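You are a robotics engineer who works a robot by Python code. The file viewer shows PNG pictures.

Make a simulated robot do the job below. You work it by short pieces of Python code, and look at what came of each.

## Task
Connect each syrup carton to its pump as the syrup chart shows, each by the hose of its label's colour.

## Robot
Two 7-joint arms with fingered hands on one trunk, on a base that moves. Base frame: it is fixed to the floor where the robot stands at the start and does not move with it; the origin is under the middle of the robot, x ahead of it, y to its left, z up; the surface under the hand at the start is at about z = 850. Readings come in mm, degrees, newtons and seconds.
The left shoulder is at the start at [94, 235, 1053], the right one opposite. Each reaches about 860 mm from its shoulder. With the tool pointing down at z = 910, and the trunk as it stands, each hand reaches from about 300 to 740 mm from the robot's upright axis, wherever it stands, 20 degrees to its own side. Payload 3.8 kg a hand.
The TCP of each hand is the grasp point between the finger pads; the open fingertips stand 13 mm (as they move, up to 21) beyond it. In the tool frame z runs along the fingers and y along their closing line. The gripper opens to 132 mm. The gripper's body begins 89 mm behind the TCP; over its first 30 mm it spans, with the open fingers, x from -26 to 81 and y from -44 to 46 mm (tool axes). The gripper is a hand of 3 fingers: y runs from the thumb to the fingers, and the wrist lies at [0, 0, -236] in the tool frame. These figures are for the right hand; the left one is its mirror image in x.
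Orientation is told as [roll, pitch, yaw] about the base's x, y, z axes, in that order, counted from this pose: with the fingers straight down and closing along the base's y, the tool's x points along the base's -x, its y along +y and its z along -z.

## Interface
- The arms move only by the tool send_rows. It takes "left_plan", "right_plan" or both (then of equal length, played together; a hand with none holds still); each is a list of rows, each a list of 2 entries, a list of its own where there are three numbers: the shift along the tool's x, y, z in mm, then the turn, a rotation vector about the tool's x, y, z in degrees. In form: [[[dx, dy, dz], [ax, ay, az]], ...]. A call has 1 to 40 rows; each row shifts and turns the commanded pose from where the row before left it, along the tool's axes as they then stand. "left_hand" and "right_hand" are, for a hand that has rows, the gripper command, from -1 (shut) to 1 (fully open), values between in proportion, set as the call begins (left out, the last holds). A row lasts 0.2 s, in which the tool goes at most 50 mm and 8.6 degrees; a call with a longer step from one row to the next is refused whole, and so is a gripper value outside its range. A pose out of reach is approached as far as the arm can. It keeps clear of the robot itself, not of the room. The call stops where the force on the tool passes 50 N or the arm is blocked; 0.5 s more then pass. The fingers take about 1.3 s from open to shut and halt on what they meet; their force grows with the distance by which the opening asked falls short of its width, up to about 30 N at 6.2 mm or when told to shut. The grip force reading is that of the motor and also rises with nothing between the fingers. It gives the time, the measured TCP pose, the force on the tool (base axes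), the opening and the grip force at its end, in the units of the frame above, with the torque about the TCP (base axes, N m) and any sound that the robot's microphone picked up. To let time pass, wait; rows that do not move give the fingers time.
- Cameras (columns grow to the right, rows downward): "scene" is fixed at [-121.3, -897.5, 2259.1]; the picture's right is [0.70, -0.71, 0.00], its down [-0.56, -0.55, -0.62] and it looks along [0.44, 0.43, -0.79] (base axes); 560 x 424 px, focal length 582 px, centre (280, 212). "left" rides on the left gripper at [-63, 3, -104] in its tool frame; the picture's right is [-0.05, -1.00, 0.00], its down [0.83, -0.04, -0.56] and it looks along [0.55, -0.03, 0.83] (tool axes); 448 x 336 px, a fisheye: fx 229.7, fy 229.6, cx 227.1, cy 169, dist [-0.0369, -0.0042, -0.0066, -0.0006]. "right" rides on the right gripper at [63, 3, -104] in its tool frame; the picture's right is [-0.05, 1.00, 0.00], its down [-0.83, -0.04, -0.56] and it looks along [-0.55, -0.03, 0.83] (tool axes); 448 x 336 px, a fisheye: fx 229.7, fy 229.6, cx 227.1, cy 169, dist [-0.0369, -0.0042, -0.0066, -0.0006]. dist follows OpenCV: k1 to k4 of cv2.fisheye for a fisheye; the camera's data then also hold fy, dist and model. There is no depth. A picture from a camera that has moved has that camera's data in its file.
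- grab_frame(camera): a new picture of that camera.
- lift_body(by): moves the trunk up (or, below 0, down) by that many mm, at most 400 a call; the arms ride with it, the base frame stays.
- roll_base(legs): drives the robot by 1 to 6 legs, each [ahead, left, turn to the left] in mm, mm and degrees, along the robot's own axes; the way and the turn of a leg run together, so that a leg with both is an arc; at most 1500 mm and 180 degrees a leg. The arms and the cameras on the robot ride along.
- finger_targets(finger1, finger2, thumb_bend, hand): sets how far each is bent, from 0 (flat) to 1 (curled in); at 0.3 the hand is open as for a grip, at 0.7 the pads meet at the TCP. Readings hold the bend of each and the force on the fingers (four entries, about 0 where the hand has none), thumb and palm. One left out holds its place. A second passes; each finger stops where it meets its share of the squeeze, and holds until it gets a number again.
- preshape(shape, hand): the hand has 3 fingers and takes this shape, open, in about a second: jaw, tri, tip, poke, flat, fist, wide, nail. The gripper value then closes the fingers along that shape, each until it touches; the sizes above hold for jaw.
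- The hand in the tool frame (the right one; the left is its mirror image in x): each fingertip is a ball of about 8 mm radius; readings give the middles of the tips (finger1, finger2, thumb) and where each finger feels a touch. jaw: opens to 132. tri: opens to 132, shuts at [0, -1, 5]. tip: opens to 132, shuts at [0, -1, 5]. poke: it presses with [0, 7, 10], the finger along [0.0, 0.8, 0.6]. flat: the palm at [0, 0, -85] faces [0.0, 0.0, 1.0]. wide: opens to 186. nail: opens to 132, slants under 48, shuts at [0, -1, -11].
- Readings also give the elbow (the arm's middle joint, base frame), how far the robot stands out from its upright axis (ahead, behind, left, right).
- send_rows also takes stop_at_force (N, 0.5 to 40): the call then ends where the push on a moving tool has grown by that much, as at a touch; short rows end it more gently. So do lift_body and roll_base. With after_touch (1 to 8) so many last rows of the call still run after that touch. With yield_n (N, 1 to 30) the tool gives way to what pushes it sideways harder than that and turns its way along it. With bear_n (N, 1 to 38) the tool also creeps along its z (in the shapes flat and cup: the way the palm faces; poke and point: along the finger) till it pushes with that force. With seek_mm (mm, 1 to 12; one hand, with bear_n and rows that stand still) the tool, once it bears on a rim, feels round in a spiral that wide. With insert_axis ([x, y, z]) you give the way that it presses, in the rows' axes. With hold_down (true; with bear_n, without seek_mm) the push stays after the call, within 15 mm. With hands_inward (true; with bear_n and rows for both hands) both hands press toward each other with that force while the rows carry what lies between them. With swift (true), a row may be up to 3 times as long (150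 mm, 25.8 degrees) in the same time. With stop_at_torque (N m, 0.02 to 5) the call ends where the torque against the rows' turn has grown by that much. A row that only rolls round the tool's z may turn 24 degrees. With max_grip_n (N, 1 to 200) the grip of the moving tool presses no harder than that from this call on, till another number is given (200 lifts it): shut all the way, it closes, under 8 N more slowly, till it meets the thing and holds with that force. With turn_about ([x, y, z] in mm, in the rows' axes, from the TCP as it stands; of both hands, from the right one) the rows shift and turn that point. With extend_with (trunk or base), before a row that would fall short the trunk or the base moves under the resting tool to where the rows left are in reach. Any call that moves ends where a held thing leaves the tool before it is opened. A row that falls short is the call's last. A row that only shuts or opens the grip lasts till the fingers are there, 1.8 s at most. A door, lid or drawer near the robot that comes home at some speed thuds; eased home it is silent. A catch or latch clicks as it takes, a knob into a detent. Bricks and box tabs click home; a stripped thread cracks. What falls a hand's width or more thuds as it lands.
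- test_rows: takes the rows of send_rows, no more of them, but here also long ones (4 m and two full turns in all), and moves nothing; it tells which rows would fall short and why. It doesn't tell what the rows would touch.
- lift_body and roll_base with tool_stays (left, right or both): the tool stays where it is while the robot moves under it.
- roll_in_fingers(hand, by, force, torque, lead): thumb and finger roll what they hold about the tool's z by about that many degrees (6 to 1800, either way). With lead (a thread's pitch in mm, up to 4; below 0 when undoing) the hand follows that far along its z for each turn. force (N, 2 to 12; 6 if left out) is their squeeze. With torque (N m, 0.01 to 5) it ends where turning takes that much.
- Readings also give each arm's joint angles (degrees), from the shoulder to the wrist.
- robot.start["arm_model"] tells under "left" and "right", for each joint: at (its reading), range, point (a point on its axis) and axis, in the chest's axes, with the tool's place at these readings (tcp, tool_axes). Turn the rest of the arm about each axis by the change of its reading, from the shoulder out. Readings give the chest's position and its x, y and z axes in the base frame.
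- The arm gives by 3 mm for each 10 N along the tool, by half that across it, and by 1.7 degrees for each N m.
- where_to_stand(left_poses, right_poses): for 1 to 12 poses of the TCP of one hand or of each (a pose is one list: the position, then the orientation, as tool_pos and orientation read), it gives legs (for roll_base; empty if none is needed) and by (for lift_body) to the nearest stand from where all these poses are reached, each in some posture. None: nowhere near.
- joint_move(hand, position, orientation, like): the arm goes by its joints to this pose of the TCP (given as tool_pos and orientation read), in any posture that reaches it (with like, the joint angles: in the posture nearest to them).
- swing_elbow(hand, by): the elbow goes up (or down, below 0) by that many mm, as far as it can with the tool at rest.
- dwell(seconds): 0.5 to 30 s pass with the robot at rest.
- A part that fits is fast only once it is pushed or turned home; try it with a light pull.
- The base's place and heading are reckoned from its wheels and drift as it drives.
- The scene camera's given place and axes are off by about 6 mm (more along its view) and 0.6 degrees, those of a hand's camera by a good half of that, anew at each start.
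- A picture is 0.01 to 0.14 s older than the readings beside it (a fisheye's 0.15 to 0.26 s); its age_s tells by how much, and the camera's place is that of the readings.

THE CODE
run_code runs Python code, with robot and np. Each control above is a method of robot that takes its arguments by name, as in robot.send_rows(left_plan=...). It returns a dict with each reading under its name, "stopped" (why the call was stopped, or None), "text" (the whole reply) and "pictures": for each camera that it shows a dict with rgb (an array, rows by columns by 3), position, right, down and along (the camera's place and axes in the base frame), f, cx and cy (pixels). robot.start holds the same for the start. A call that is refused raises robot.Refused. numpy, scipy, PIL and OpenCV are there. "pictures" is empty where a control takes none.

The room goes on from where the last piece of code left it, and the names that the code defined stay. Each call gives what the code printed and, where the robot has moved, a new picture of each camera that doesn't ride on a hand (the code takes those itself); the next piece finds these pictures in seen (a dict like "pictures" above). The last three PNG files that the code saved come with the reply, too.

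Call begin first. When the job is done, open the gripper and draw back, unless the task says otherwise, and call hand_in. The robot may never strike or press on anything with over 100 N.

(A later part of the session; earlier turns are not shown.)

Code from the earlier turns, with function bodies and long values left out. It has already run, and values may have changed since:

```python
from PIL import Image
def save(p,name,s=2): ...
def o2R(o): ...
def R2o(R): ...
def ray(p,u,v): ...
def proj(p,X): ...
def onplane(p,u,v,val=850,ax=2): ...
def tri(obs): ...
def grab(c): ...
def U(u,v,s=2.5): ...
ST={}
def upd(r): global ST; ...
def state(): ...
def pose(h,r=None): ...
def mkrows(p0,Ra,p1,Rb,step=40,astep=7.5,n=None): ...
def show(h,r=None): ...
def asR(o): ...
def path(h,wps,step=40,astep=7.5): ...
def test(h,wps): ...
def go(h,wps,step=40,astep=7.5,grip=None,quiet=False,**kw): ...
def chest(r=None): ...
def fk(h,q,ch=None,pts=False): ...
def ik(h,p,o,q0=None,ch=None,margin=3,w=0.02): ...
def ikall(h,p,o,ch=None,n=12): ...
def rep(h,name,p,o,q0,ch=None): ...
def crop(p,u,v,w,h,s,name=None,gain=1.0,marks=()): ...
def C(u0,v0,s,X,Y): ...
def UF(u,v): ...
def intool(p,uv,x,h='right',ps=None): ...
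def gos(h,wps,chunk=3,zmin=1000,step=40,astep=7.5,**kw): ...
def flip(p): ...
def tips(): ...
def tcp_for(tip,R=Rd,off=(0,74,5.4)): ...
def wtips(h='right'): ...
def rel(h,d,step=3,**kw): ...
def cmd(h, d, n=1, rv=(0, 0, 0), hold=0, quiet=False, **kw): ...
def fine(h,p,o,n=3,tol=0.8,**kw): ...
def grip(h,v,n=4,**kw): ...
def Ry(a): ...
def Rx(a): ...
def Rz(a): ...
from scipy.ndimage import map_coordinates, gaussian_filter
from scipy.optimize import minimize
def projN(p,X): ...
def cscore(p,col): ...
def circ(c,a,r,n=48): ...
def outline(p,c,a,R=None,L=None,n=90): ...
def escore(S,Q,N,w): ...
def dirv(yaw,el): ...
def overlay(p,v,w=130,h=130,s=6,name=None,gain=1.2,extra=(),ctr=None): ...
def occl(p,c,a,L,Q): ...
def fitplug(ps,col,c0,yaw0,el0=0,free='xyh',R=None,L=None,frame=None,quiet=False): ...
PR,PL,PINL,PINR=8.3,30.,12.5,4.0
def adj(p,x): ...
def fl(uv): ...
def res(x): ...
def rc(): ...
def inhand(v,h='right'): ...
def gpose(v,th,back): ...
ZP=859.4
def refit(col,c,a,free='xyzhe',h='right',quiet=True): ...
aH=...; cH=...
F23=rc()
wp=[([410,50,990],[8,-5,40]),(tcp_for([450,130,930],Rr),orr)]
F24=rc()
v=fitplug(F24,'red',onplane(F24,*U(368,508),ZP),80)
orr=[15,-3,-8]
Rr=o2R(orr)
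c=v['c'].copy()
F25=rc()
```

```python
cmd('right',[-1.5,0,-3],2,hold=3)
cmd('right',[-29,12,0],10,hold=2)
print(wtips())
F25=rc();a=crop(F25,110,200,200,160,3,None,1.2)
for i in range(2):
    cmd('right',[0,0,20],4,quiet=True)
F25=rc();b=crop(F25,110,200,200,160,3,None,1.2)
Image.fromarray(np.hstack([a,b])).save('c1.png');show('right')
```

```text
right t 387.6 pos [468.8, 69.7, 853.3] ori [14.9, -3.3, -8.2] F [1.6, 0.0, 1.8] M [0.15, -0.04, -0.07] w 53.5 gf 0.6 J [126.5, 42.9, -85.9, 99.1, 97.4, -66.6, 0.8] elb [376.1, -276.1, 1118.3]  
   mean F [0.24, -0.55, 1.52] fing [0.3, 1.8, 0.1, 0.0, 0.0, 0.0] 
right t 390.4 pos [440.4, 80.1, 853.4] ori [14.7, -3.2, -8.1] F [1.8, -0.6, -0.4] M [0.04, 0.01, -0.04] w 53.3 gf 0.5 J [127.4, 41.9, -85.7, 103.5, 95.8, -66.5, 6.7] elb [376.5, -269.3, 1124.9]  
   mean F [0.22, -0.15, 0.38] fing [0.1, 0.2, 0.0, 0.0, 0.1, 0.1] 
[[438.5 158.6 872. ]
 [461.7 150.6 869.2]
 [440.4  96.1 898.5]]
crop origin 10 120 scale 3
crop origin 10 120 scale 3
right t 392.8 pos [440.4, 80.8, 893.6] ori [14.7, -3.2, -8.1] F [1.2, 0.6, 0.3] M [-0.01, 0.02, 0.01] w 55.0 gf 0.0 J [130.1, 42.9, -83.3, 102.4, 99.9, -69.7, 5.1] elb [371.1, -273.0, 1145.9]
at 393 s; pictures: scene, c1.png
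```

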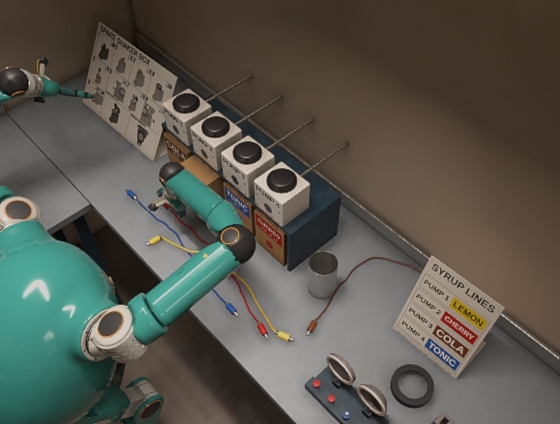

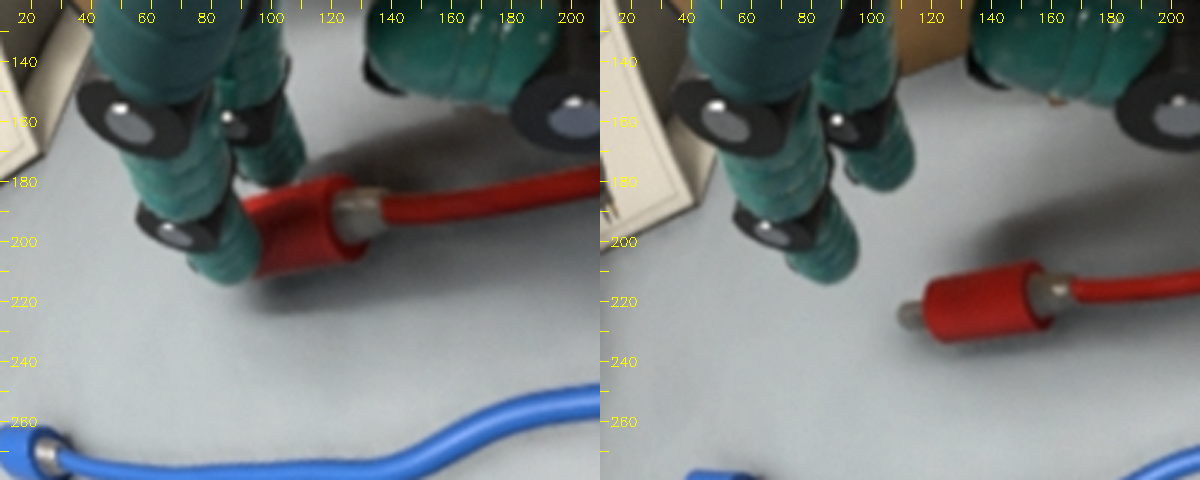

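```python
gos('right',[([440,100,960],[0,-12,-3])],zmin=1000)
upd(robot.preshape(shape='jaw',hand='right'));grip('right',0.0)
SV=[]
for p,o in [([460,200,950],[0,-15,-3]),([450,76,930],[0,-15,-3]),([470,-70,920],[0,-12,-3]),([470,-204,920],[0,-12,-3]),([460,-204,1070],[0,-20,-3]),([470,-70,1070],[0,-20,-3]),([470,65,1070],[0,-20,-3]),([470,180,1070],[0,-25,-3])]:
    gos('right',[(p,o)],zmin=1000,chunk=5)
    if ST['stopped']:break
    upd(robot.dwell(seconds=0.5));SV.append(rc())
save(np.vstack([np.hstack([q['rgb'] for q in SV[:2]]),np.hstack([q['rgb'] for q in SV[2:4]])]),'c1.png',1.5)
save(np.vstack([np.hstack([q['rgb'] for q in SV[4:6]]),np.hstack([q['rgb'] for q in SV[6:8]])]),'c2.png',1.5)
```

```text
right t 394.0 pos [441.7, 100.5, 958.1] ori [0.2, -11.8, -3.0] F [-0.1, 1.2, -0.6] M [-0.01, -0.02, 0.03] w 55.0 gf 0.0 J [143.6, 31.8, -84.7, 91.2, 103.8, -85.5, 2.0] elb [355.1, -196.3, 1200.2]  
right t 397.5 pos [441.7, 100.6, 958.0] ori [0.4, -11.8, -3.0] F [-0.3, 0.6, 0.3] M [0.01, 0.04, -0.01] w 65.5 gf 0.1 J [143.5, 31.8, -84.7, 91.2, 103.8, -85.4, 2.0] elb [355.1, -196.3, 1200.2]  
   tips [[11.7, 39.9, 5.4], [-11.3, 39.2, 4.8], [0.5, -42.0, 3.8]] [0.0, 0.0, 0.0, 0.0, 0.0, 0.1]
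right t 398.6 pos [458.4, 200.7, 951.7] ori [-0.6, -14.9, -3.0] F [-0.1, 0.1, -0.2] M [0.0, -0.03, 0.05] w 65.5 gf 0.1 J [146.0, 12.1, -85.8, 65.7, 101.9, -86.7, -3.5] elb [334.2, -87.4, 1180.8]  
right t 400.3 pos [449.2, 75.8, 927.9] ori [0.0, -15.3, -3.0] F [-0.4, 0.2, -1.1] M [-0.04, 0.02, 0.0] w 65.5 gf 0.1 J [141.7, 35.4, -87.9, 98.6, 98.1, -81.7, 5.5] elb [359.3, -217.1, 1194.5]  
right t 402.0 pos [471.4, -70.1, 918.6] ori [0.4, -12.0, -3.1] F [-0.6, -0.2, 0.5] M [0.01, 0.03, 0.02] w 65.5 gf 0.0 J [136.4, 59.5, -89.0, 111.2, 98.5, -80.5, -7.2] elb [333.9, -351.8, 1180.5]  
right t 403.7 pos [470.8, -207.8, 922.5] ori [0.1, -11.8, -3.0] F [-0.4, 0.5, 1.6] M [-0.04, -0.03, 0.02] w 65.5 gf 0.0 J [131.6, 82.3, -88.3, 118.1, 98.0, -81.2, -23.5] elb [258.3, -454.5, 1163.7]  
right t 405.4 pos [459.0, -203.3, 1066.6] ori [0.0, -19.7, -2.9] F [0.1, 0.4, 0.0] M [-0.02, -0.02, -0.01] w 65.5 gf 0.1 J [147.7, 83.2, -82.6, 113.6, 105.7, -94.1, -24.8] elb [236.9, -451.1, 1210.4]  
right t 407.1 pos [472.5, -68.9, 1071.1] ori [-0.1, -20.4, -3.0] F [0.0, 0.1, 0.2] M [0.0, 0.02, 0.02] w 65.5 gf 0.0 J [149.6, 60.5, -81.8, 104.3, 104.8, -93.2, -11.3] elb [301.4, -345.3, 1241.9]  
right t 408.8 pos [466.7, 61.0, 1072.9] ori [0.0, -19.9, -2.9] F [-0.8, -1.2, -0.1] M [-0.01, -0.01, 0.0] w 65.5 gf 0.0 J [153.4, 38.6, -83.0, 87.4, 105.9, -92.6, -5.9] elb [323.4, -222.7, 1253.7]  
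right t 410.3 pos [471.7, 184.5, 1068.1] ori [-0.5, -24.9, -3.3] F [-0.1, -0.3, 0.7] M [-0.01, 0.0, 0.02] w 65.5 gf 0.0 J [155.9, 15.8, -83.8, 63.6, 101.0, -92.4, -6.7] elb [303.4, -97.2, 1242.6]
at 411 s; pictures: scene, c1.png, c2.png
```

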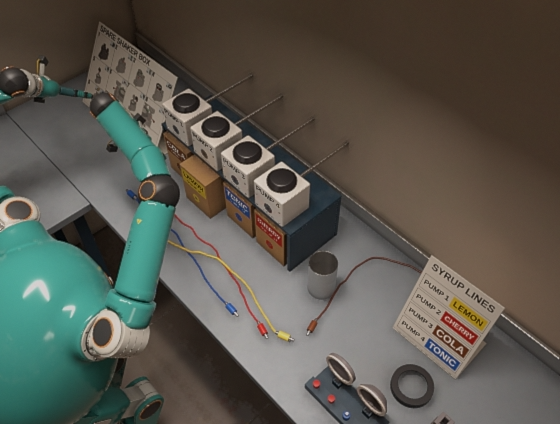

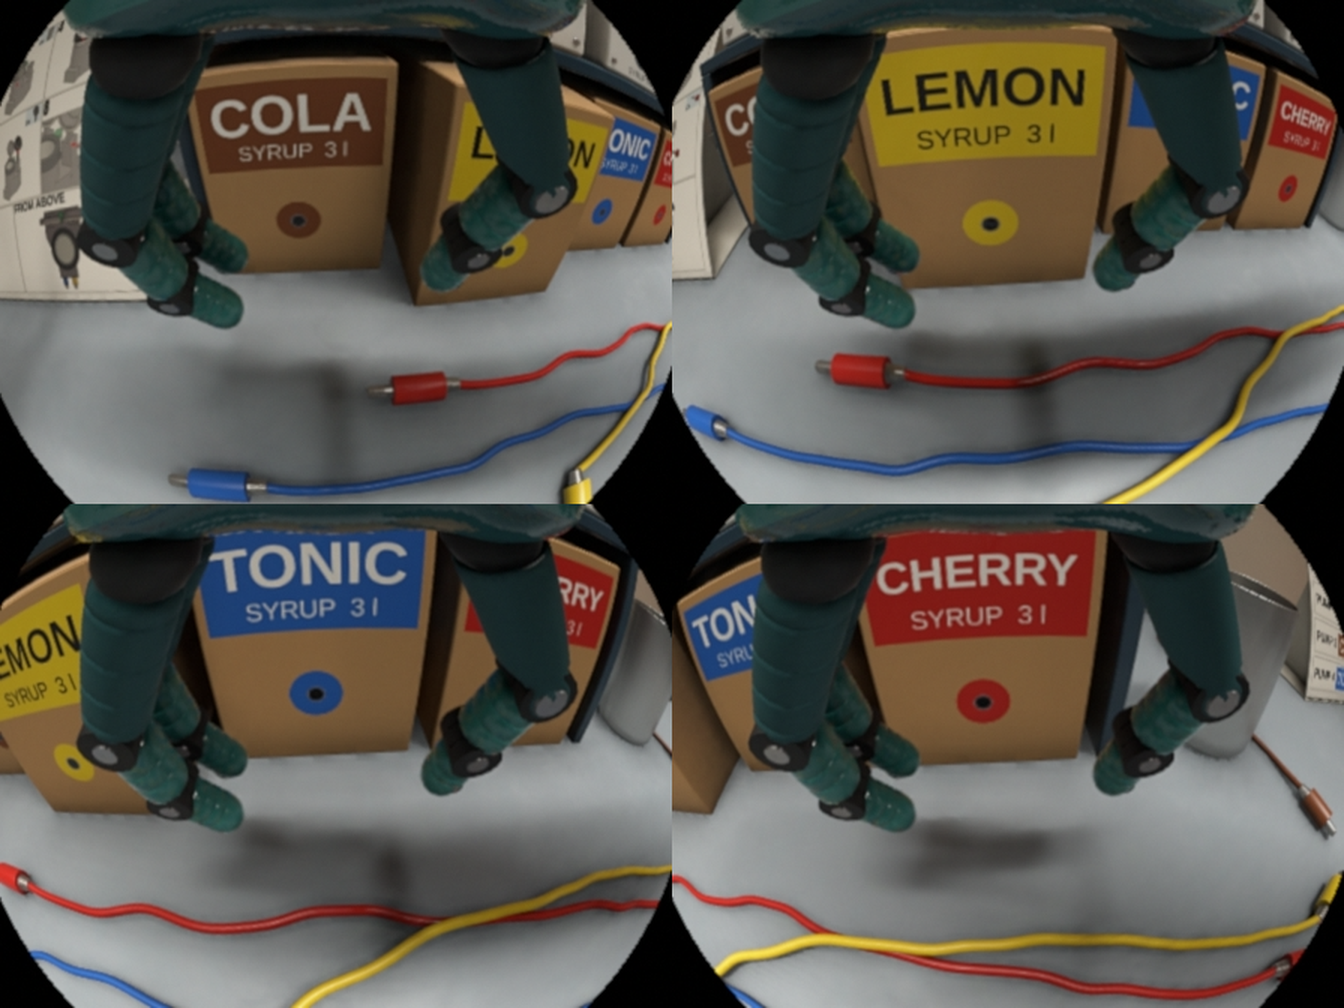

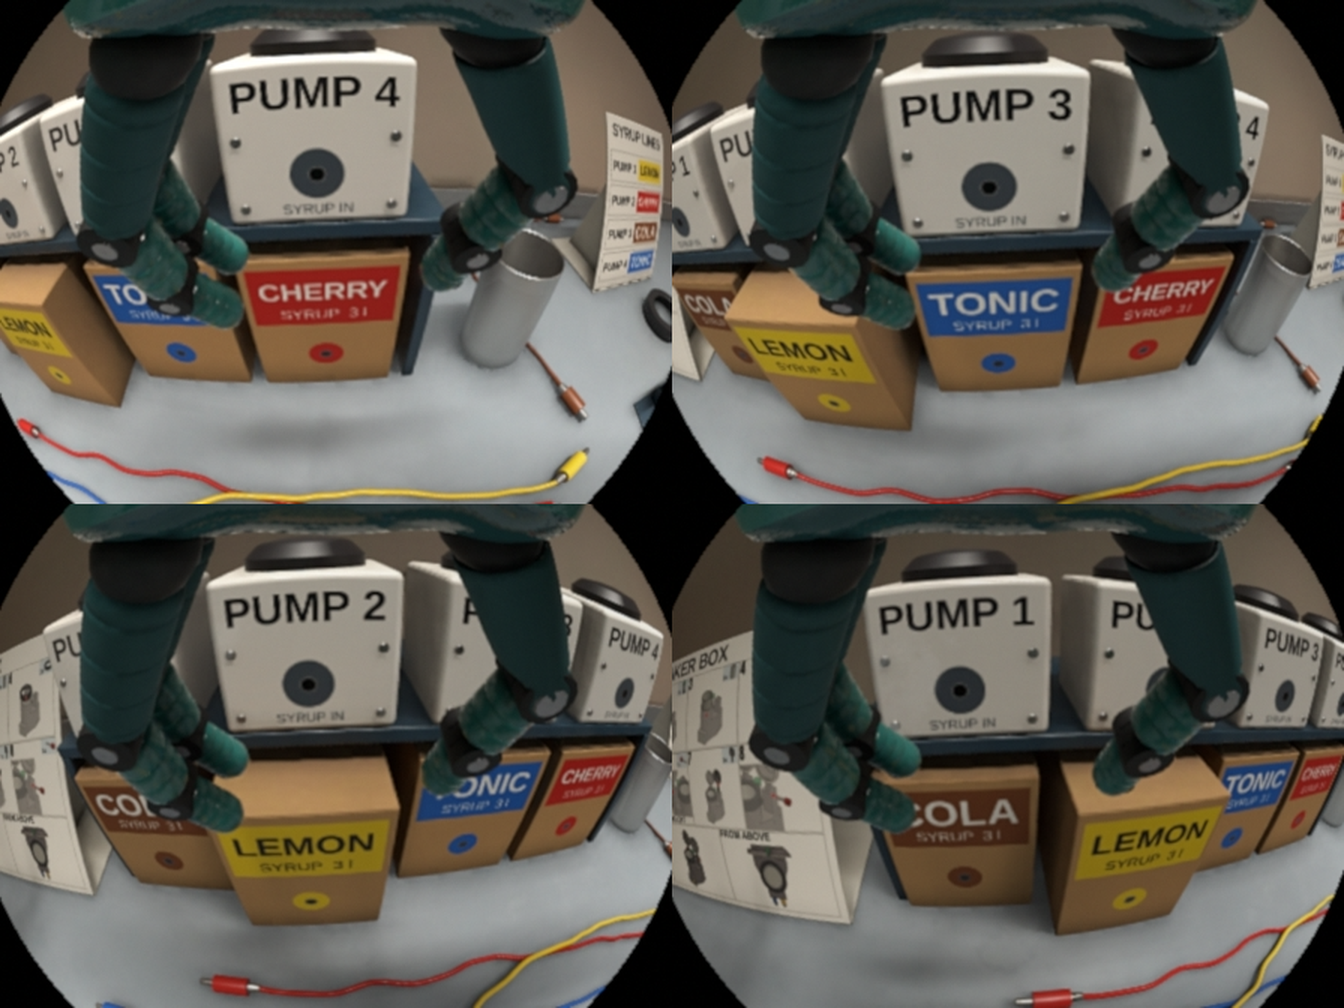

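```python
def feat(p):
    a=np.sqrt(gaussian_filter(p['rgb'].astype(float),(0.5,0.5,0))+8);return [a[...,0]-a[...,1],a[...,1]-a[...,2],.35*a.sum(2)/1.7]
def ringscore(p,G,c,n,r,w,sel=None):
    X=circ(c,n,r,40);Q=projN(p,X);ctr=projN(p,c)[0];N=Q-ctr;N/=np.linalg.norm(N,axis=1)[:,None]
    g=lambda I,P:map_coordinates(I,[P[:,1],P[:,0]],order=1,mode='nearest')
    e=np.sqrt(sum((g(I,Q-N*w)-g(I,Q+N*w))**2 for I in G))
    return np.mean(e if sel is None else e[sel(X-c)])
NY=-3.0;NRM=dirv(NY,0);LAT=dirv(NY+90,0)
def fitring(ps,c0,r0=17,freeR=True,inplane=False,sel=None):
    Gs=[feat(p) for p in ps];c0=np.array(c0,float)
    def un(u):
        if inplane: return c0+u[0]*LAT+[0,0,u[1]],r0
        return c0+u[:3],(r0+u[3]*.4 if freeR else r0)
    def f(u,w):
        c,r=un(u);return -np.mean([ringscore(p,G,c,NRM,r,w,sel) for p,G in zip(ps,Gs)])
    u=np.zeros(2 if inplane else 4 if freeR else 3)
    for w,st in [(4,2),(2,1),(1,.5)]:
        s=minimize(f,u,args=(w,),method='Nelder-Mead',options=dict(initial_simplex=np.vstack([u,u+st*np.eye(len(u))]),xatol=.02,fatol=1e-5));u=s.x
    c,r=un(u);return c,r,-s.fun
def px(i,X,Y):
    j=i%4;return (SV[i],(X+.5)/1.5-.5-448*(j%2),(Y+.5)/1.5-.5-336*(j//2))
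obs=dict(cola=[px(0,298,220),px(6,169,860),px(7,965,877)],
 lemon=[px(1,990,224),px(4,60,375),px(5,833,403),px(6,311,901),px(7,1130,899)],
 tonic=[px(2,316,694),px(0,602,211),px(4,180,353),px(5,997,363),px(6,463,843)],
 cherry=[px(3,983,702),px(1,1289,188),px(4,326,352),px(5,1143,349)],
 p4=[px(4,317,174),px(6,624,694)],p3=[px(5,989,187),px(7,1286,696)],p2=[px(6,308,684),px(4,9,213)],p1=[px(7,960,691),px(5,680,219)])
PORT={}
for k,o in obs.items():
    X,e=tri(o);c,r,s=fitring([a[0] for a in o],X,16.5);PORT[k]=c;print(k,X,e,'->',c,'r %.1f s %.2f'%(r,s))
```

```text
cola [557.6 213.7 902.8] [0.6, 0.2, 0.6] -> [556.5 213.9 903.8] r 14.6 s 0.96
lemon [512.4  79.  900.6] [0.5, 2.2, 1.0, 1.2, 1.6] -> [511.9  79.2 901. ] r 15.0 s 1.32
tonic [550.5 -66.9 902.4] [0.4, 0.2, 0.6, 0.9, 0.7] -> [551.1 -67.2 902. ] r 14.6 s 2.63
cherry [ 543.1 -201.6  902.9] [0.9, 1.4, 1.5, 0.7] -> [ 543.1 -201.1  902.7] r 14.4 s 2.18
p4 [ 543.4 -202.4 1065.9] [0.9, 0.9] -> [ 542.9 -202.2 1067.3] r 15.1 s 2.01
p3 [ 547.8  -66.5 1067.6] [0.4, 0.4] -> [ 548.9  -66.4 1067.4] r 15.0 s 1.99
p2 [ 561.7   68.7 1065.5] [0.8, 0.8] -> [ 560.5   68.7 1065.5] r 15.2 s 1.70
p1 [ 567.3  202.6 1066.8] [1.7, 1.7] -> [ 565.8  202.8 1066.3] r 15.2 s 1.77
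at 411 s; pictures: none, as the robot has not moved
```

```python
for k,a,b in [('cola',px(0,250,272),px(0,378,268)),('cola',px(7,905,905),px(7,1033,907)),('lemon',px(1,910,289),px(1,1085,278)),('lemon',px(6,250,926),px(6,378,920)),('tonic',px(2,252,757),px(2,408,749)),('tonic',px(5,941,391),px(5,1060,387)),('cherry',px(3,922,766),px(3,1076,758)),('cherry',px(4,268,383),px(4,387,377))]:
    A,B=onplane(*a,850.5),onplane(*b,850.5);print(k,A,B,'yaw %.1f'%(np.degrees(np.arctan2(*(A-B)[[1,0]]))-90))
print('panel',onplane(*px(4,407,375),850.5),onplane(*px(2,577,742),850.5))
print('shelf corner',tri([px(4,438,216),px(5,1262,226)]))
gos('right',[([430,150,1020],[0,-10,30]),([440,140,920],[0,-6,85])],zmin=1000)
grip('right',-0.45)
p=rc();v=fitplug(p,'red',[450,153,ZP],85);overlay(p,v,160,140,5,'c1.png')
```

```text
cola [566.  256.1 850.5] [558.9 155.3 850.5] yaw -4.0
cola [564.5 279.4 850.5] [552.1 152.5 850.5] yaw -5.6
lemon [515.9 134.2 850.5] [511.9  18.2 850.5] yaw -2.0
lemon [513.8 141.4 850.5] [509.6  19.9 850.5] yaw -2.0
tonic [557.6 -21.7 850.5] [ 552.6 -128.7  850.5] yaw -2.7
tonic [557.   -8.8 850.5] [ 548.9 -127.2  850.5] yaw -3.9
cherry [ 549.  -157.3  850.5] [ 544.6 -261.2  850.5] yaw -2.4
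cherry [ 549.  -143.3  850.5] [ 542.9 -261.9  850.5] yaw -3.0
panel [ 541.6 -282.5  850.5] [ 543.  -288.2  850.5]
shelf corner (array([ 534.3, -275.3, 1039.1]), [0.2, 0.2])
right t 415.6 pos [439.7, 139.6, 920.9] ori [0.3, -6.2, 85.1] F [0.4, -0.5, -0.1] M [0.0, -0.04, 0.0] w 65.5 gf 0.1 J [132.4, 26.3, -76.3, 80.9, 104.0, -86.4, -91.5] elb [376.2, -178.3, 1133.8]  
right t 417.3 pos [439.9, 139.6, 920.9] ori [0.2, -6.2, 85.0] F [0.2, 0.6, -0.6] M [0.03, -0.02, -0.01] w 38.0 gf 0.2 J [132.4, 26.3, -76.3, 80.8, 104.0, -86.4, -91.4] elb [376.2, -178.3, 1133.8]  
   tips [[12.2, 25.7, 4.6], [-12.2, 26.3, 5.6], [0.1, -27.3, 4.1]] [0.0, 0.1, 0.0, 0.0, 0.0, 0.0]
fit red [449.1 153.4 859.4] yaw 85.5 el 0.0 R 8.90 L 30.0 score 2.36
crop origin 153 142 scale 5
at 417 s; pictures: scene, c1.png
```

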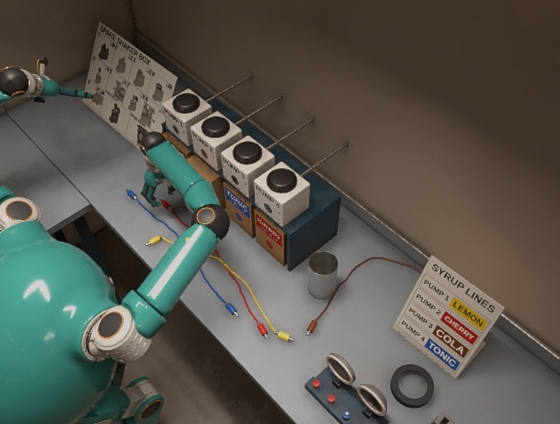

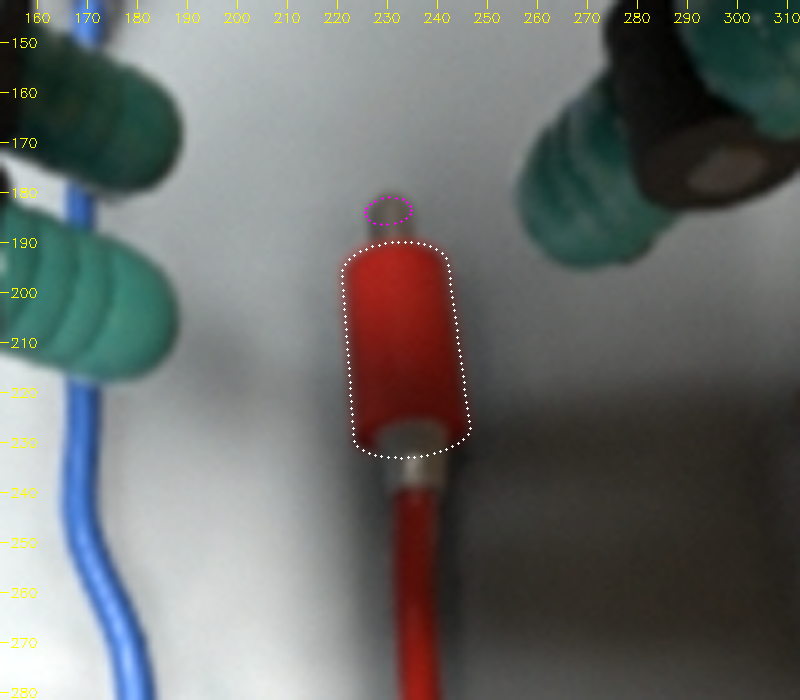

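```python
PR=8.55;ZP=859.1
def pick(col,v,th=8,back=4.0,force=7,name='c1.png'):
    global cH,aH,PH,VH
    g,Rg=gpose(v,th,back)
    fine('right',g+[0,0,22],Rg,step=15,n=2,stop_at_force=4)
    if ST['stopped']:return False
    p=rc();v=fitplug(p,col,v['c'],v['h']);g,Rg=gpose(v,th,back)
    fine('right',g+[0,0,6],Rg,step=6,n=3,tol=1.0,stop_at_force=3)
    if ST['stopped']:return False
    go('right',[(g-[0,0,2],Rg)],step=1.5,stop_at_force=2)
    cmd('right',[0,0,0],1,hold=2,quiet=True)
    p=rc();v=fitplug(p,col,v['c'],v['h']);c,a=inhand(v);A=overlay(p,v,130,110,4)
    ex=-(back+0.6)-c[0]
    if abs(ex)>1.2 or abs(c[1])>3:
        P,R=pose('right');d=-R[:,0]*ex+R[:,1]*(c[1]+.4);d[2]=0
        cmd('right',[0,0,2.5],1,quiet=True);cmd('right',d,2,quiet=True);rel('right',[0,0,-5],step=1.25,stop_at_force=2)
        p=rc();v=fitplug(p,col,v['c'],v['h']);c,a=inhand(v);A=overlay(p,v,130,110,4)
    grip('right',-1,n=5,max_grip_n=force)
    p=rc();v=fitplug(p,col,v['c'],v['h']);cH,aH=inhand(v);B=overlay(p,v,130,110,4);PH,VH=p,v
    Image.fromarray(np.hstack([A,B])).save(name);return True
v=fitplug(p,'red',v['c'],v['h'])
pick('red',v)
```

```text
fit red [449.1 153.6 859.4] yaw 85.5 el 0.0 R 8.55 L 30.0 score 2.51
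right t 419.7 pos [448.6, 150.2, 887.1] ori [0.0, -8.0, 85.5] F [0.7, 0.4, -0.3] M [-0.02, 0.0, 0.01] w 38.0 gf 0.0 J [128.7, 24.9, -77.2, 80.2, 100.5, -82.6, -92.6] elb [382.3, -176.0, 1109.8]  
fit red [448.8 154.7 859.4] yaw 85.5 el 0.0 R 8.55 L 30.0 score 2.29
right t 422.1 pos [448.9, 150.0, 872.6] ori [0.0, -8.0, 85.5] F [-0.1, -0.1, 0.4] M [0.0, -0.01, -0.02] w 38.0 gf 0.1 J [127.4, 24.5, -78.1, 80.4, 99.4, -81.3, -92.4] elb [383.4, -171.7, 1105.6]  
right t 424.1 pos [449.0, 149.9, 866.2] ori [0.0, -8.0, 85.5] F [0.6, -0.3, 1.6] M [-0.01, 0.04, 0.06] w 37.4 gf 0.0 J [126.8, 24.4, -78.3, 80.9, 98.8, -80.9, -92.1] elb [381.7, -174.9, 1103.5] STOP stopped in row 7 (right hand): the force on the tool changed by as much as was asked; the commanded pose now lies on the row's line, as far along as the tool got
fit red [448.5 153.5 859.4] yaw 85.2 el 0.0 R 8.55 L 30.0 score 2.04
  in tool: c [-2.6  1.   7.1] a [-0.99, -0.005, 0.139] tilt 8.0 side -0.3
crop origin 160 128 scale 4
right t 427.7 pos [445.9, 148.2, 866.6] ori [0.0, -8.0, 85.5] F [1.0, 0.0, 1.0] M [-0.03, 0.03, -0.01] w 37.9 gf 0.1 J [126.6, 24.9, -78.2, 81.6, 98.7, -81.0, -91.8] elb [382.7, -178.8, 1100.0] STOP stopped in row 4 (right hand): the force on the tool changed by as much as was asked; the commanded pose now lies on the row's line, as far along as the tool got
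fit red [449.2 152.8 859.4] yaw 85.3 el 0.0 R 8.55 L 30.0 score 2.02
  in tool: c [-3.8 -2.9  7.8] a [-0.99, -0.004, 0.139] tilt 8.0 side -0.2
crop origin 161 124 scale 4
right t 429.8 pos [446.0, 148.1, 866.6] ori [0.0, -8.0, 85.5] F [0.7, 0.0, 1.4] M [-0.01, -0.02, -0.02] w 15.0 gf 7.3 J [126.6, 24.9, -78.2, 81.6, 98.6, -80.9, -91.8] elb [385.6, -176.0, 1103.5]  
   tips [[12.4, 12.9, 5.3], [-12.0, 14.8, 3.6], [0.0, -16.7, 4.3]] [3.5, 2.0, 0.0, 0.0, 5.4, 0.0]
fit red [447.8 152.9 859.4] yaw 86.4 el 0.0 R 8.55 L 30.0 score 2.03
  in tool: c [-3.9 -1.5  7.8] a [-0.99, 0.017, 0.139] tilt 8.0 side 0.9
crop origin 158 124 scale 4
at 430 s; pictures: scene, c1.png
```

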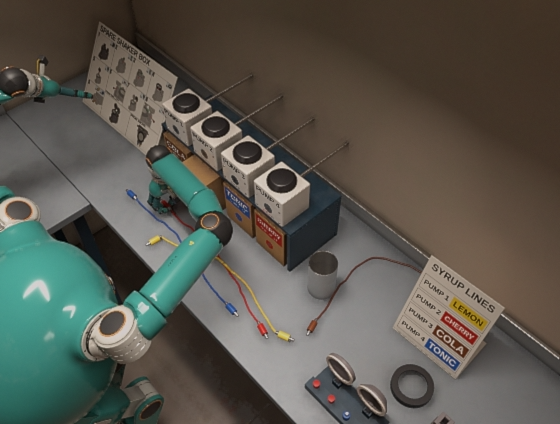

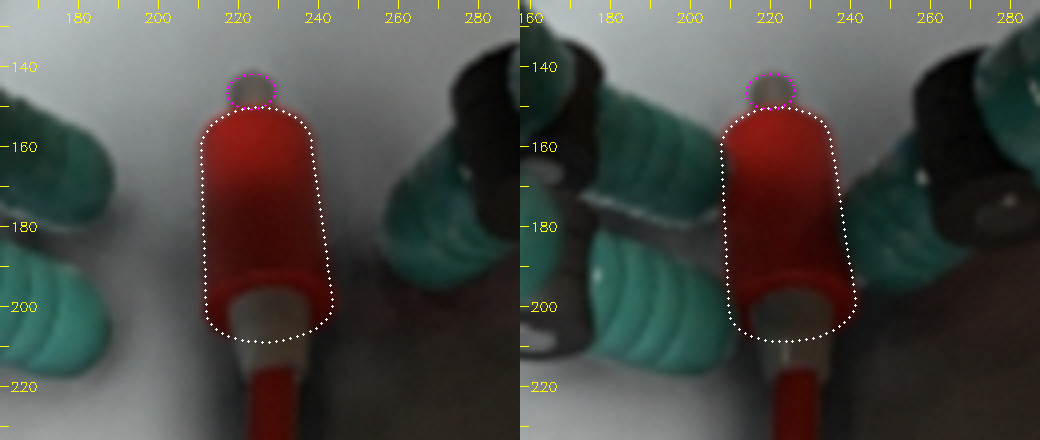

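```python
def chk(col):
    P,R=pose('right');p=rc()
    uv0=projN(PH,VH['c'])[0]
    cw=P+R@cH;aw=R@aH
    # slide only across the line of sight, keep attitude
    S=fitplug(p,col,cw,np.degrees(np.arctan2(aw[1],aw[0])),np.degrees(np.arcsin(aw[2])),free='xyh',quiet=True)
    print('   plug pixel shift',np.round(projN(p,S['c'])[0]-uv0,1),'w',ST['right_grip_width'],'score %.2f'%S['score']);return p,S
def inspose(port,yaw,th,gap):
    R=o2R([0,-th,yaw]);return np.array(port)-dirv(yaw,0)*gap-R@(cH+aH*(PL/2+PINL)),R
cmd('right',[-3,0,25],4);chk('red')
gos('right',[([435,80,900],[0,-8,55]),([440,-40,905],[0,-8,10])],zmin=1000,step=25,astep=6,chunk=6);chk('red')
g,Rg=inspose(PORT['cherry'],-2.7,8,14);print(g)
gos('right',[([465,-170,910],Rg),(g,Rg)],zmin=1000,step=20,chunk=6)
p,S=chk('red');overlay(p,S,200,170,5,'c1.png',extra=projN(p,PORT['cherry']))
```

```text
right t 430.9 pos [444.7, 148.0, 892.2] ori [-0.1, -8.0, 85.5] F [0.1, -0.5, 0.1] M [-0.01, 0.01, 0.01] w 15.0 gf 7.3 J [128.5, 25.4, -76.3, 81.5, 100.2, -83.3, -91.6] elb [379.8, -179.0, 1113.5]  
   mean F None fing [3.1, 2.2, 0.0, 0.0, 5.4, 0.1] 
   plug pixel shift [0.1 0.2] w 15.0 score 2.19
right t 435.1 pos [438.9, -38.8, 903.2] ori [0.3, -7.7, 10.0] F [-0.3, 0.5, -0.6] M [-0.01, -0.01, 0.0] w 14.1 gf 7.1 J [128.9, 55.3, -81.0, 112.7, 98.2, -83.8, -14.7] elb [352.0, -338.1, 1150.5]  
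   plug pixel shift [-0.3  0.5] w 14.1 score 2.13
[ 496.8 -197.9  909.9]
right t 438.0 pos [496.7, -199.5, 911.2] ori [-0.2, -8.2, -2.9] F [0.1, 0.8, -0.1] M [0.0, -0.04, 0.0] w 13.6 gf 6.9 J [126.2, 76.7, -83.2, 109.2, 98.7, -84.8, -27.2] elb [287.1, -440.6, 1144.1]  
   plug pixel shift [-0.1  0.5] w 13.6 score 1.89
crop origin 123 95 scale 5
at 438 s; pictures: scene, c1.png
```

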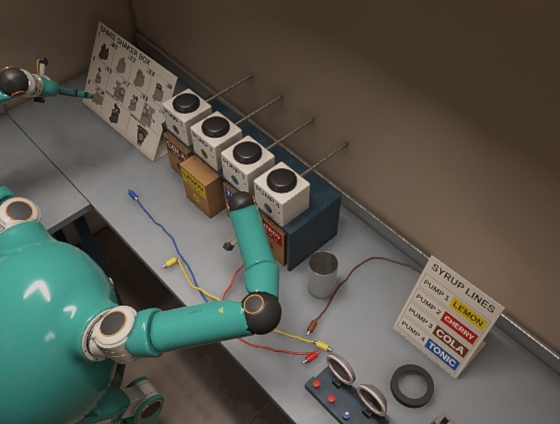

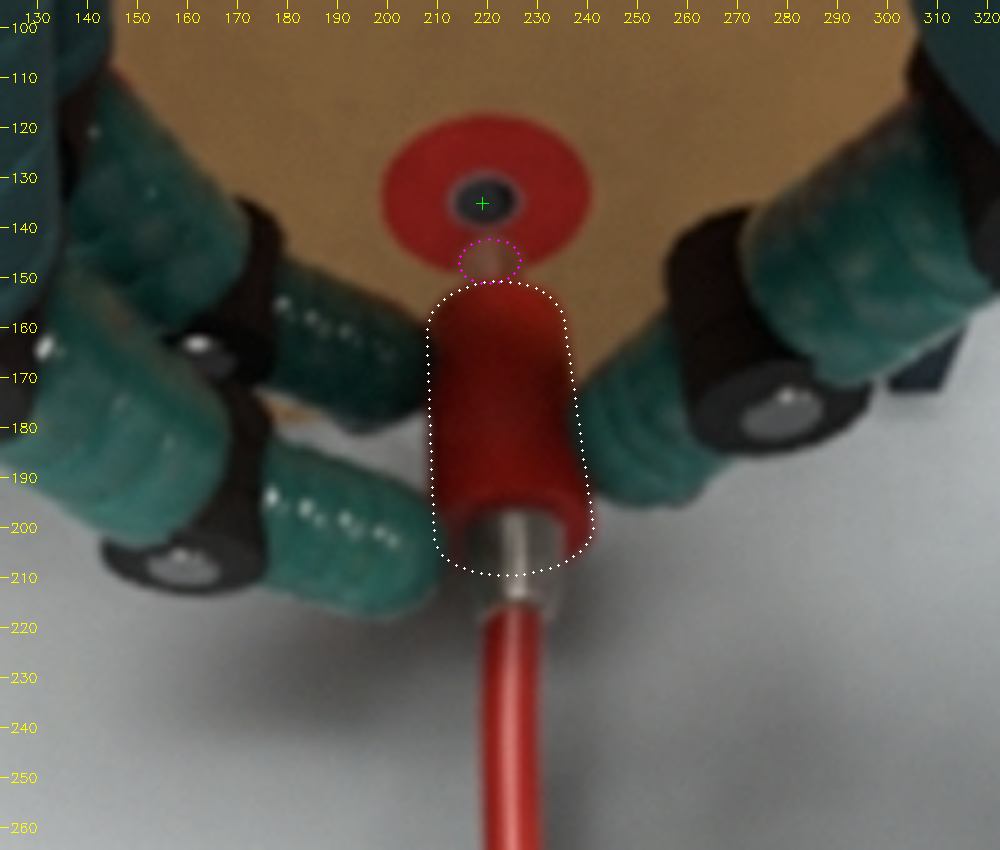

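```python
S=grab('scene');crop(S,245,300,240,170,4.5,'c1.png',1.3)
save(p,'right.png',2.2)
c,r,s=fitring([p],PORT['cherry'],14.7,inplane=True,sel=lambda d:d[:,2]>-8);print(c,PORT['cherry'],s)
P,R=pose('right');print('tip',P+R@(cH+aH*27.5))
```

```text
crop origin 125 215 scale 4.5
[ 543.1 -201.6  903.1] [ 543.1 -201.1  902.7] 2.1337708611123825
tip [ 529.1 -202.2  904.1]
at 438 s; pictures: c1.png, right.png
```

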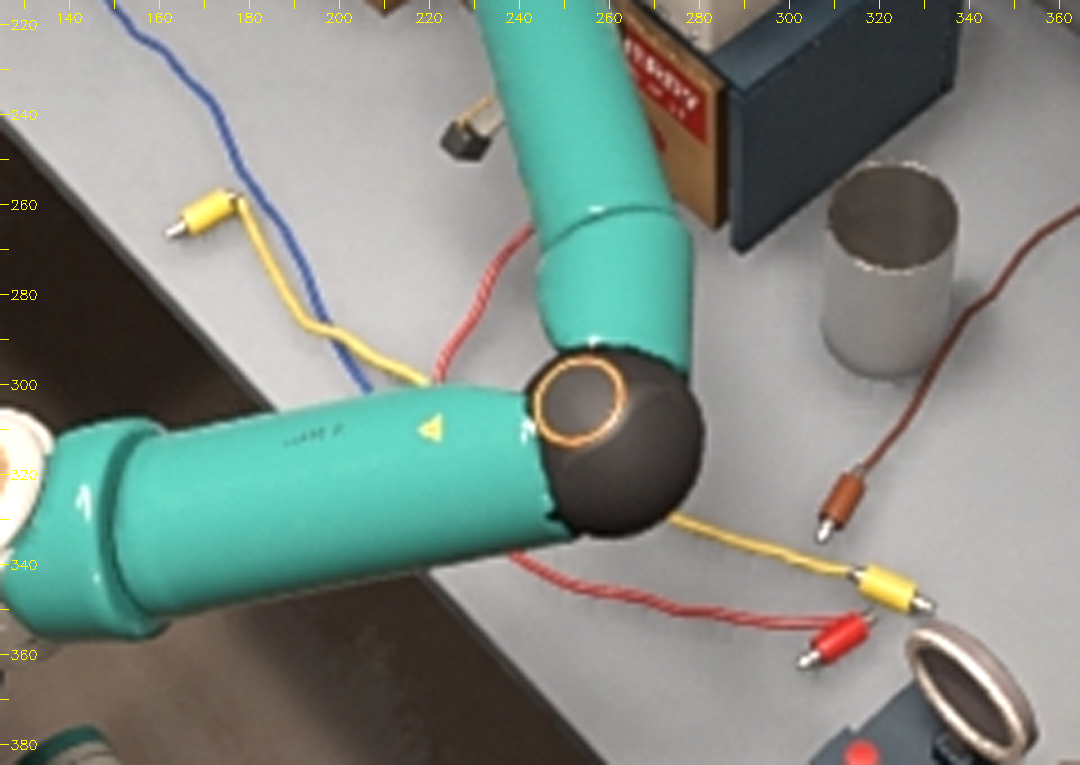

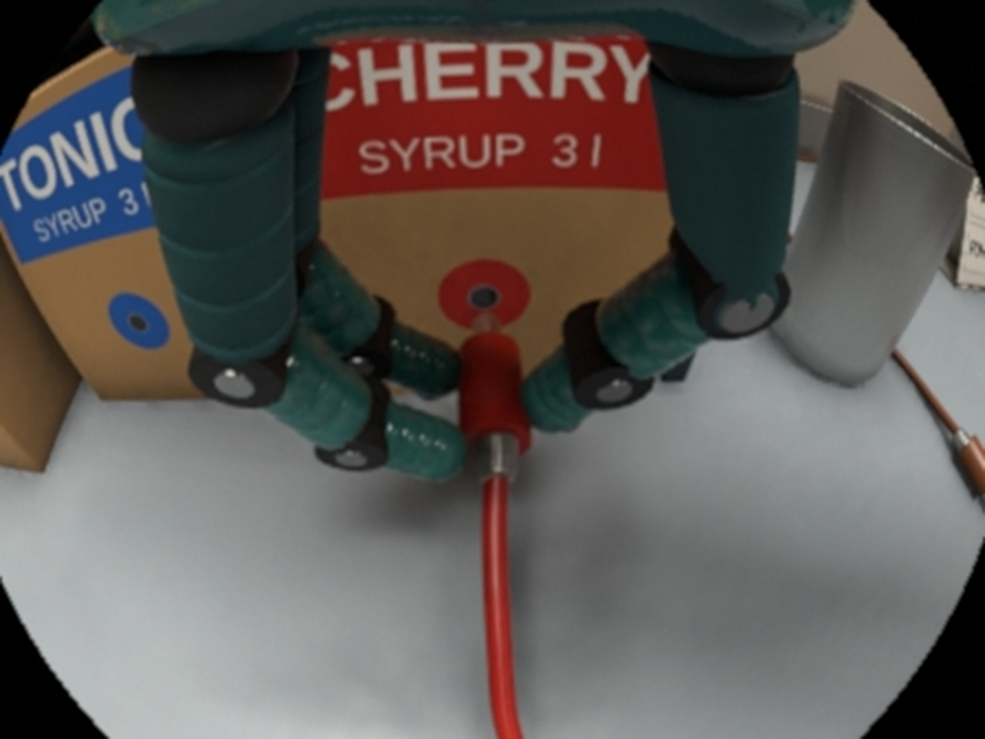

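```python
def tipw():
    P,R=pose('right');return P+R@(cH+aH*(PL/2+PINL))
def off(port,yaw):
    d=tipw()-port;r=np.array([d@dirv(yaw,0),d@dirv(yaw+90,0),d[2]]);return r
def align(port,yaw,gap,n=4,tol=0.7):
    for i in range(n):
        e=off(port,yaw)+[gap,0,0]
        if np.abs(e[1:]).max()<tol and abs(e[0])<1.5:break
        cmd('right',-(e[0]*dirv(yaw,0)+e[1]*dirv(yaw+90,0)+[0,0,e[2]])*(1 if i==0 else .7),max(1,int(np.linalg.norm(e)/3)),quiet=True,stop_at_force=3)
        if ST['stopped']:print(ST['stopped']);break
    print('off',off(port,yaw))
port=c.copy();yw=-2.7
align(port,yw,4)
p,S=chk('red');A=overlay(p,S,100,110,5,None,ctr=(222,165))
cmd('right',dirv(yw,0)*14,10,stop_at_force=3);print('off',off(port,yw))
p,S=chk('red');B=overlay(p,S,100,110,5,None,ctr=(222,165))
Image.fromarray(np.hstack([A,B])).save('c1.png');print([l for l in ST['text'].split('\n') if 'heard' in l])
```

```text
off [-4.1 -1.  -1.5]
   plug pixel shift [ 0.2 -0.1] w 14.0 score 1.69
crop origin 172 110 scale 5
right t 442.7 pos [509.5, -198.8, 908.9] ori [-0.2, -8.3, -2.9] F [-0.3, 1.3, -1.2] M [-0.01, 0.02, 0.02] w 14.0 gf 7.1 J [125.6, 75.1, -83.0, 105.9, 98.3, -85.0, -29.0] elb [291.0, -434.5, 1142.4] STOP stopped in row 6 (right hand): the force on the tool changed by as much as was asked; the commanded pose now lies on the row's line, as far along as the tool got
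   mean F None fing [2.9, 2.8, 0.0, 0.0, 5.4, 0.0] 
off [-1.2  0.  -1.2]
   plug pixel shift [0.2 0.3] w 14.0 score 1.57
crop origin 172 110 scale 5
[]
at 443 s; pictures: scene, c1.png
```

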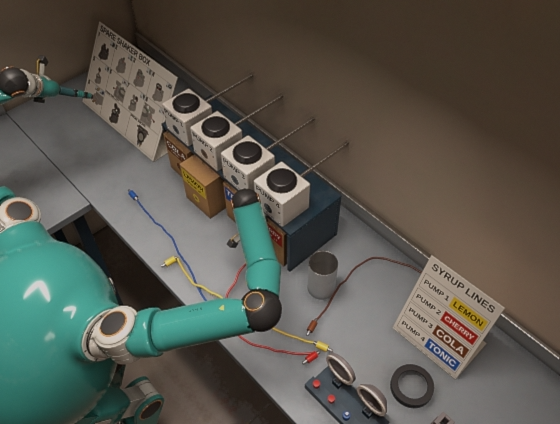

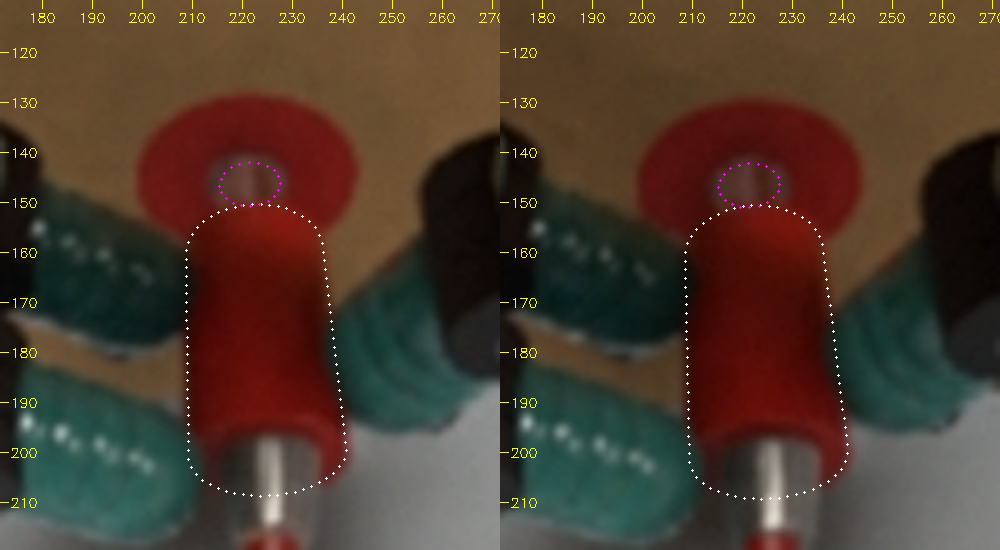

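```python
def heard(): 
    h=[l for l in ST['text'].split('\n') if 'heard' in l or 'seek' in l or 'sank' in l or 'felt' in l]
    if h:print(h)
cmd('right',dirv(yw,0)*6+[0,0,0.6],8,stop_at_force=6,max_grip_n=10);print('off',off(port,yw));heard()
cmd('right',[0,0,0],1,hold=3);print('off',off(port,yw))
p,S=chk('red');B=overlay(p,S,130,120,6,'c1.png',ctr=(222,165))
```

```text
right t 444.2 pos [510.7, -200.0, 909.5] ori [-0.3, -8.0, -3.0] F [-3.8, -0.1, -0.4] M [0.01, 0.0, -0.04] w 14.2 gf 10.4 J [125.4, 74.8, -82.9, 105.4, 98.4, -85.2, -29.3] elb [293.5, -429.0, 1141.4] STOP stopped in row 5 (right hand): the force on the tool changed by as much as was asked; the commanded pose now lies on the row's line, as far along as the tool got
   mean F None fing [4.8, 3.7, 0.1, 0.0, 8.4, 0.0] 
off [-0.  -1.2 -0.8]
right t 445.0 pos [510.7, -200.0, 909.3] ori [-0.3, -8.0, -2.8] F [-4.3, 0.2, -0.8] M [-0.01, 0.0, -0.02] w 14.2 gf 10.2 J [125.4, 74.8, -82.9, 105.4, 98.4, -85.2, -29.3] elb [293.5, -429.0, 1141.4]  
   mean F [-4.14, -0.08, -0.55] fing [4.6, 3.7, 0.0, 0.0, 8.3, 0.1] 
off [-0.  -1.1 -1. ]
   plug pixel shift [0.4 0. ] w 14.2 score 1.46
crop origin 157 105 scale 6
at 445 s; pictures: scene, c1.png
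```

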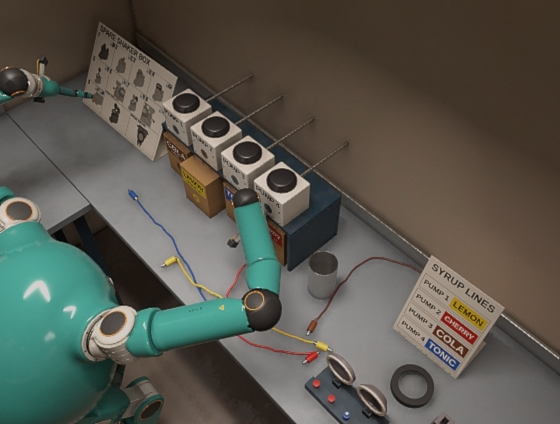

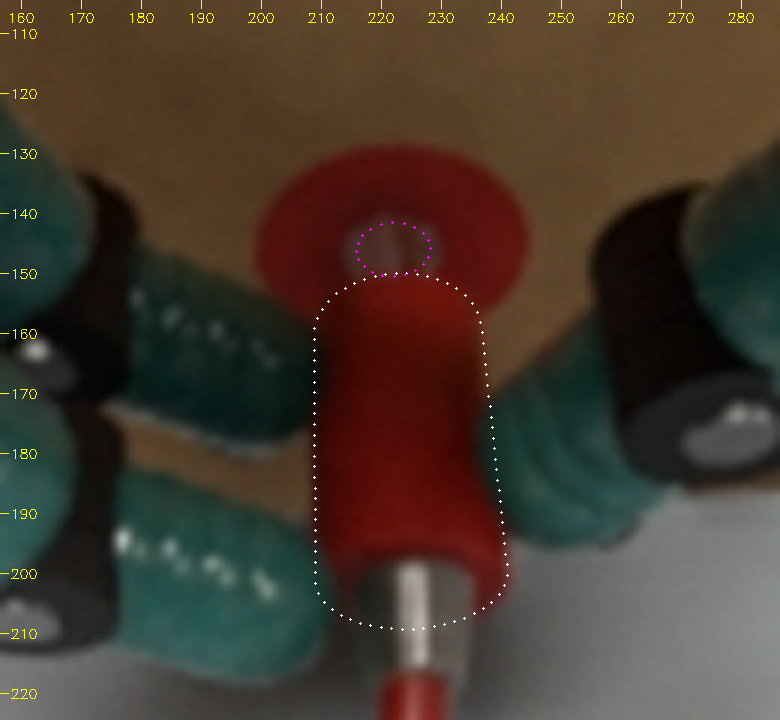

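```python
def seek(mm=3,bear=9,n=3,**kw):
    P,R=pose('right');ax=R.T@dirv(yw,0)
    r=upd(robot.send_rows(right_plan=[[[0,0,0],[0,0,0]]]*n,bear_n=bear,seek_mm=mm,insert_axis=ax.tolist(),**kw));show('right')
    print([l for l in r['text'].split('\n') if not l.startswith(('left','right_','chest','stands','trunk','robot x','time'))]);print('off',off(port,yw))
seek(3,9)
p,S=chk('red');B=overlay(p,S,130,120,6,'c1.png',ctr=(222,165))
```

```text
right t 449.9 pos [520.5, -201.4, 908.3] ori [-0.2, -7.1, -2.6] F [-4.8, -0.2, 0.2] M [0.0, 0.01, 0.0] w 14.2 gf 10.3 J [124.6, 73.6, -82.3, 102.3, 98.8, -85.7, -31.7] elb [301.0, -431.2, 1136.8] STOP stopped in row 3 (right hand): it sank and bears again, or is held from two sides; the commanded pose is now the measured one
["right joints allow a turn about the tool's z of: [200.0, -140.0]", 'the right tool went since the first touch: [9.3, -1.5, -0.8]', 'stops so far: 1', 'stopped in row 3 (right hand): it sank and bears again, or is held from two sides; the commanded pose is now the measured one']
off [ 9.7 -1.9 -2.5]
   plug pixel shift [0.3 1.8] w 14.2 score 1.31
crop origin 157 105 scale 6
at 450 s; pictures: scene, c1.png
```

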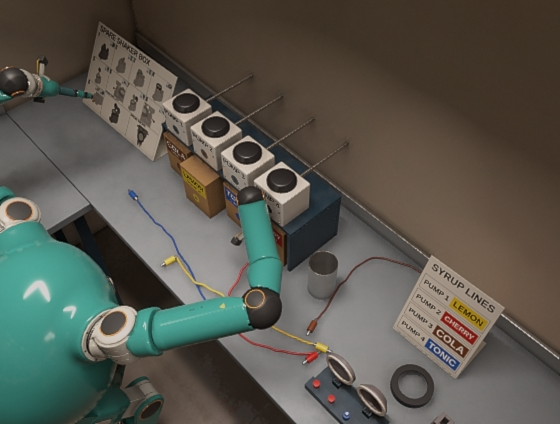

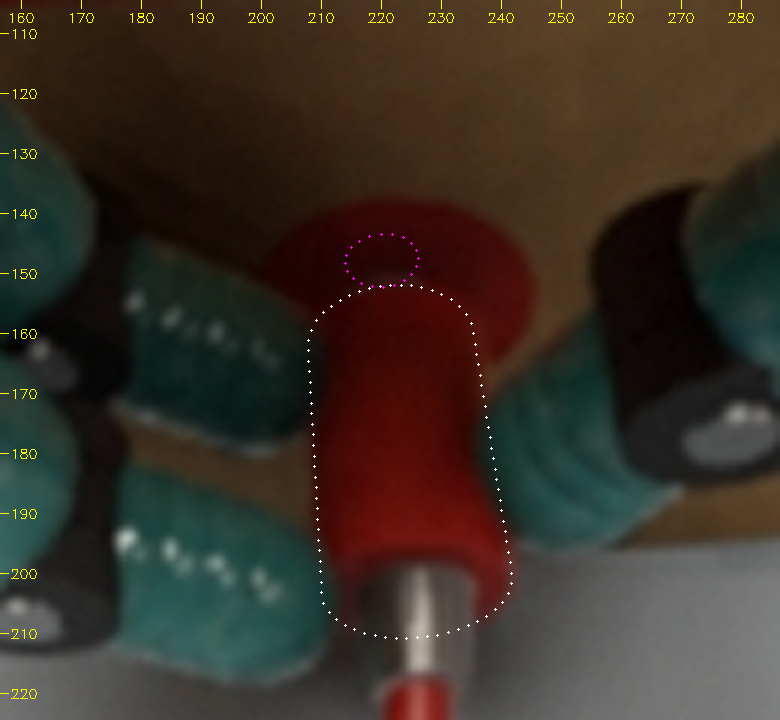

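```python
cmd('right',[0,0,0],1,hold=2,max_grip_n=18,right_hand=-1)
for i in range(3):
    cmd('right',dirv(yw,0)*2,4,hold=2,stop_at_force=12);print('off',off(port,yw));heard()
    if ST['stopped'] or 'heard' in ST['text'] or ST['right_wrist_force'][0]<-16:break
p,S=chk('red');B=overlay(p,S,130,120,6,'c1.png',ctr=(222,165),gain=1.8)
```

```text
right t 450.6 pos [520.5, -201.4, 908.5] ori [-0.1, -7.1, -2.6] F [-5.2, 0.0, 0.5] M [0.02, 0.0, 0.03] w 13.3 gf 18.3 J [124.6, 73.7, -82.3, 102.3, 98.7, -85.7, -31.7] elb [298.1, -427.4, 1135.4]  
   mean F [-4.72, -0.39, 0.35] fing [8.0, 6.8, 0.1, 0.0, 14.9, 0.0] 
right t 452.0 pos [520.8, -201.3, 908.6] ori [-0.1, -7.1, -2.5] F [-8.1, -0.2, 1.1] M [0.0, 0.0, -0.02] w 13.3 gf 17.5 J [124.5, 73.5, -82.2, 102.0, 98.8, -85.8, -31.8] elb [303.2, -429.9, 1139.4]  
   mean F [-7.68, 0.26, 1.71] fing [8.3, 6.9, 0.0, 0.0, 15.5, 0.1] 
off [10.  -1.7 -2.2]
right t 453.4 pos [521.1, -200.3, 908.4] ori [-0.1, -7.0, -2.5] F [-11.1, -0.7, 1.9] M [-0.02, 0.03, -0.07] w 13.3 gf 17.5 J [124.5, 73.3, -82.2, 101.7, 98.8, -85.9, -32.0] elb [301.8, -425.4, 1135.8]  
   mean F [-11.0, -0.81, 2.39] fing [8.6, 7.0, 0.1, 0.0, 15.9, 0.0] 
off [10.3 -0.7 -2.5]
right t 454.8 pos [525.4, -199.7, 906.9] ori [-0.2, -7.2, -2.5] F [-9.3, -0.1, 3.6] M [-0.02, -0.02, -0.02] w 13.3 gf 18.0 J [124.3, 73.0, -82.2, 100.9, 98.6, -85.8, -32.5] elb [305.6, -426.8, 1137.2]  
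   mean F [-9.05, -0.66, 2.88] fing [8.6, 7.9, 0.1, 0.1, 16.3, 0.0] 
off [14.6  0.1 -3.8]
['heard: snap']
   plug pixel shift [ 0.6 -8.9] w 13.3 score 1.10
crop origin 157 105 scale 6
at 455 s; pictures: scene, c1.png
```

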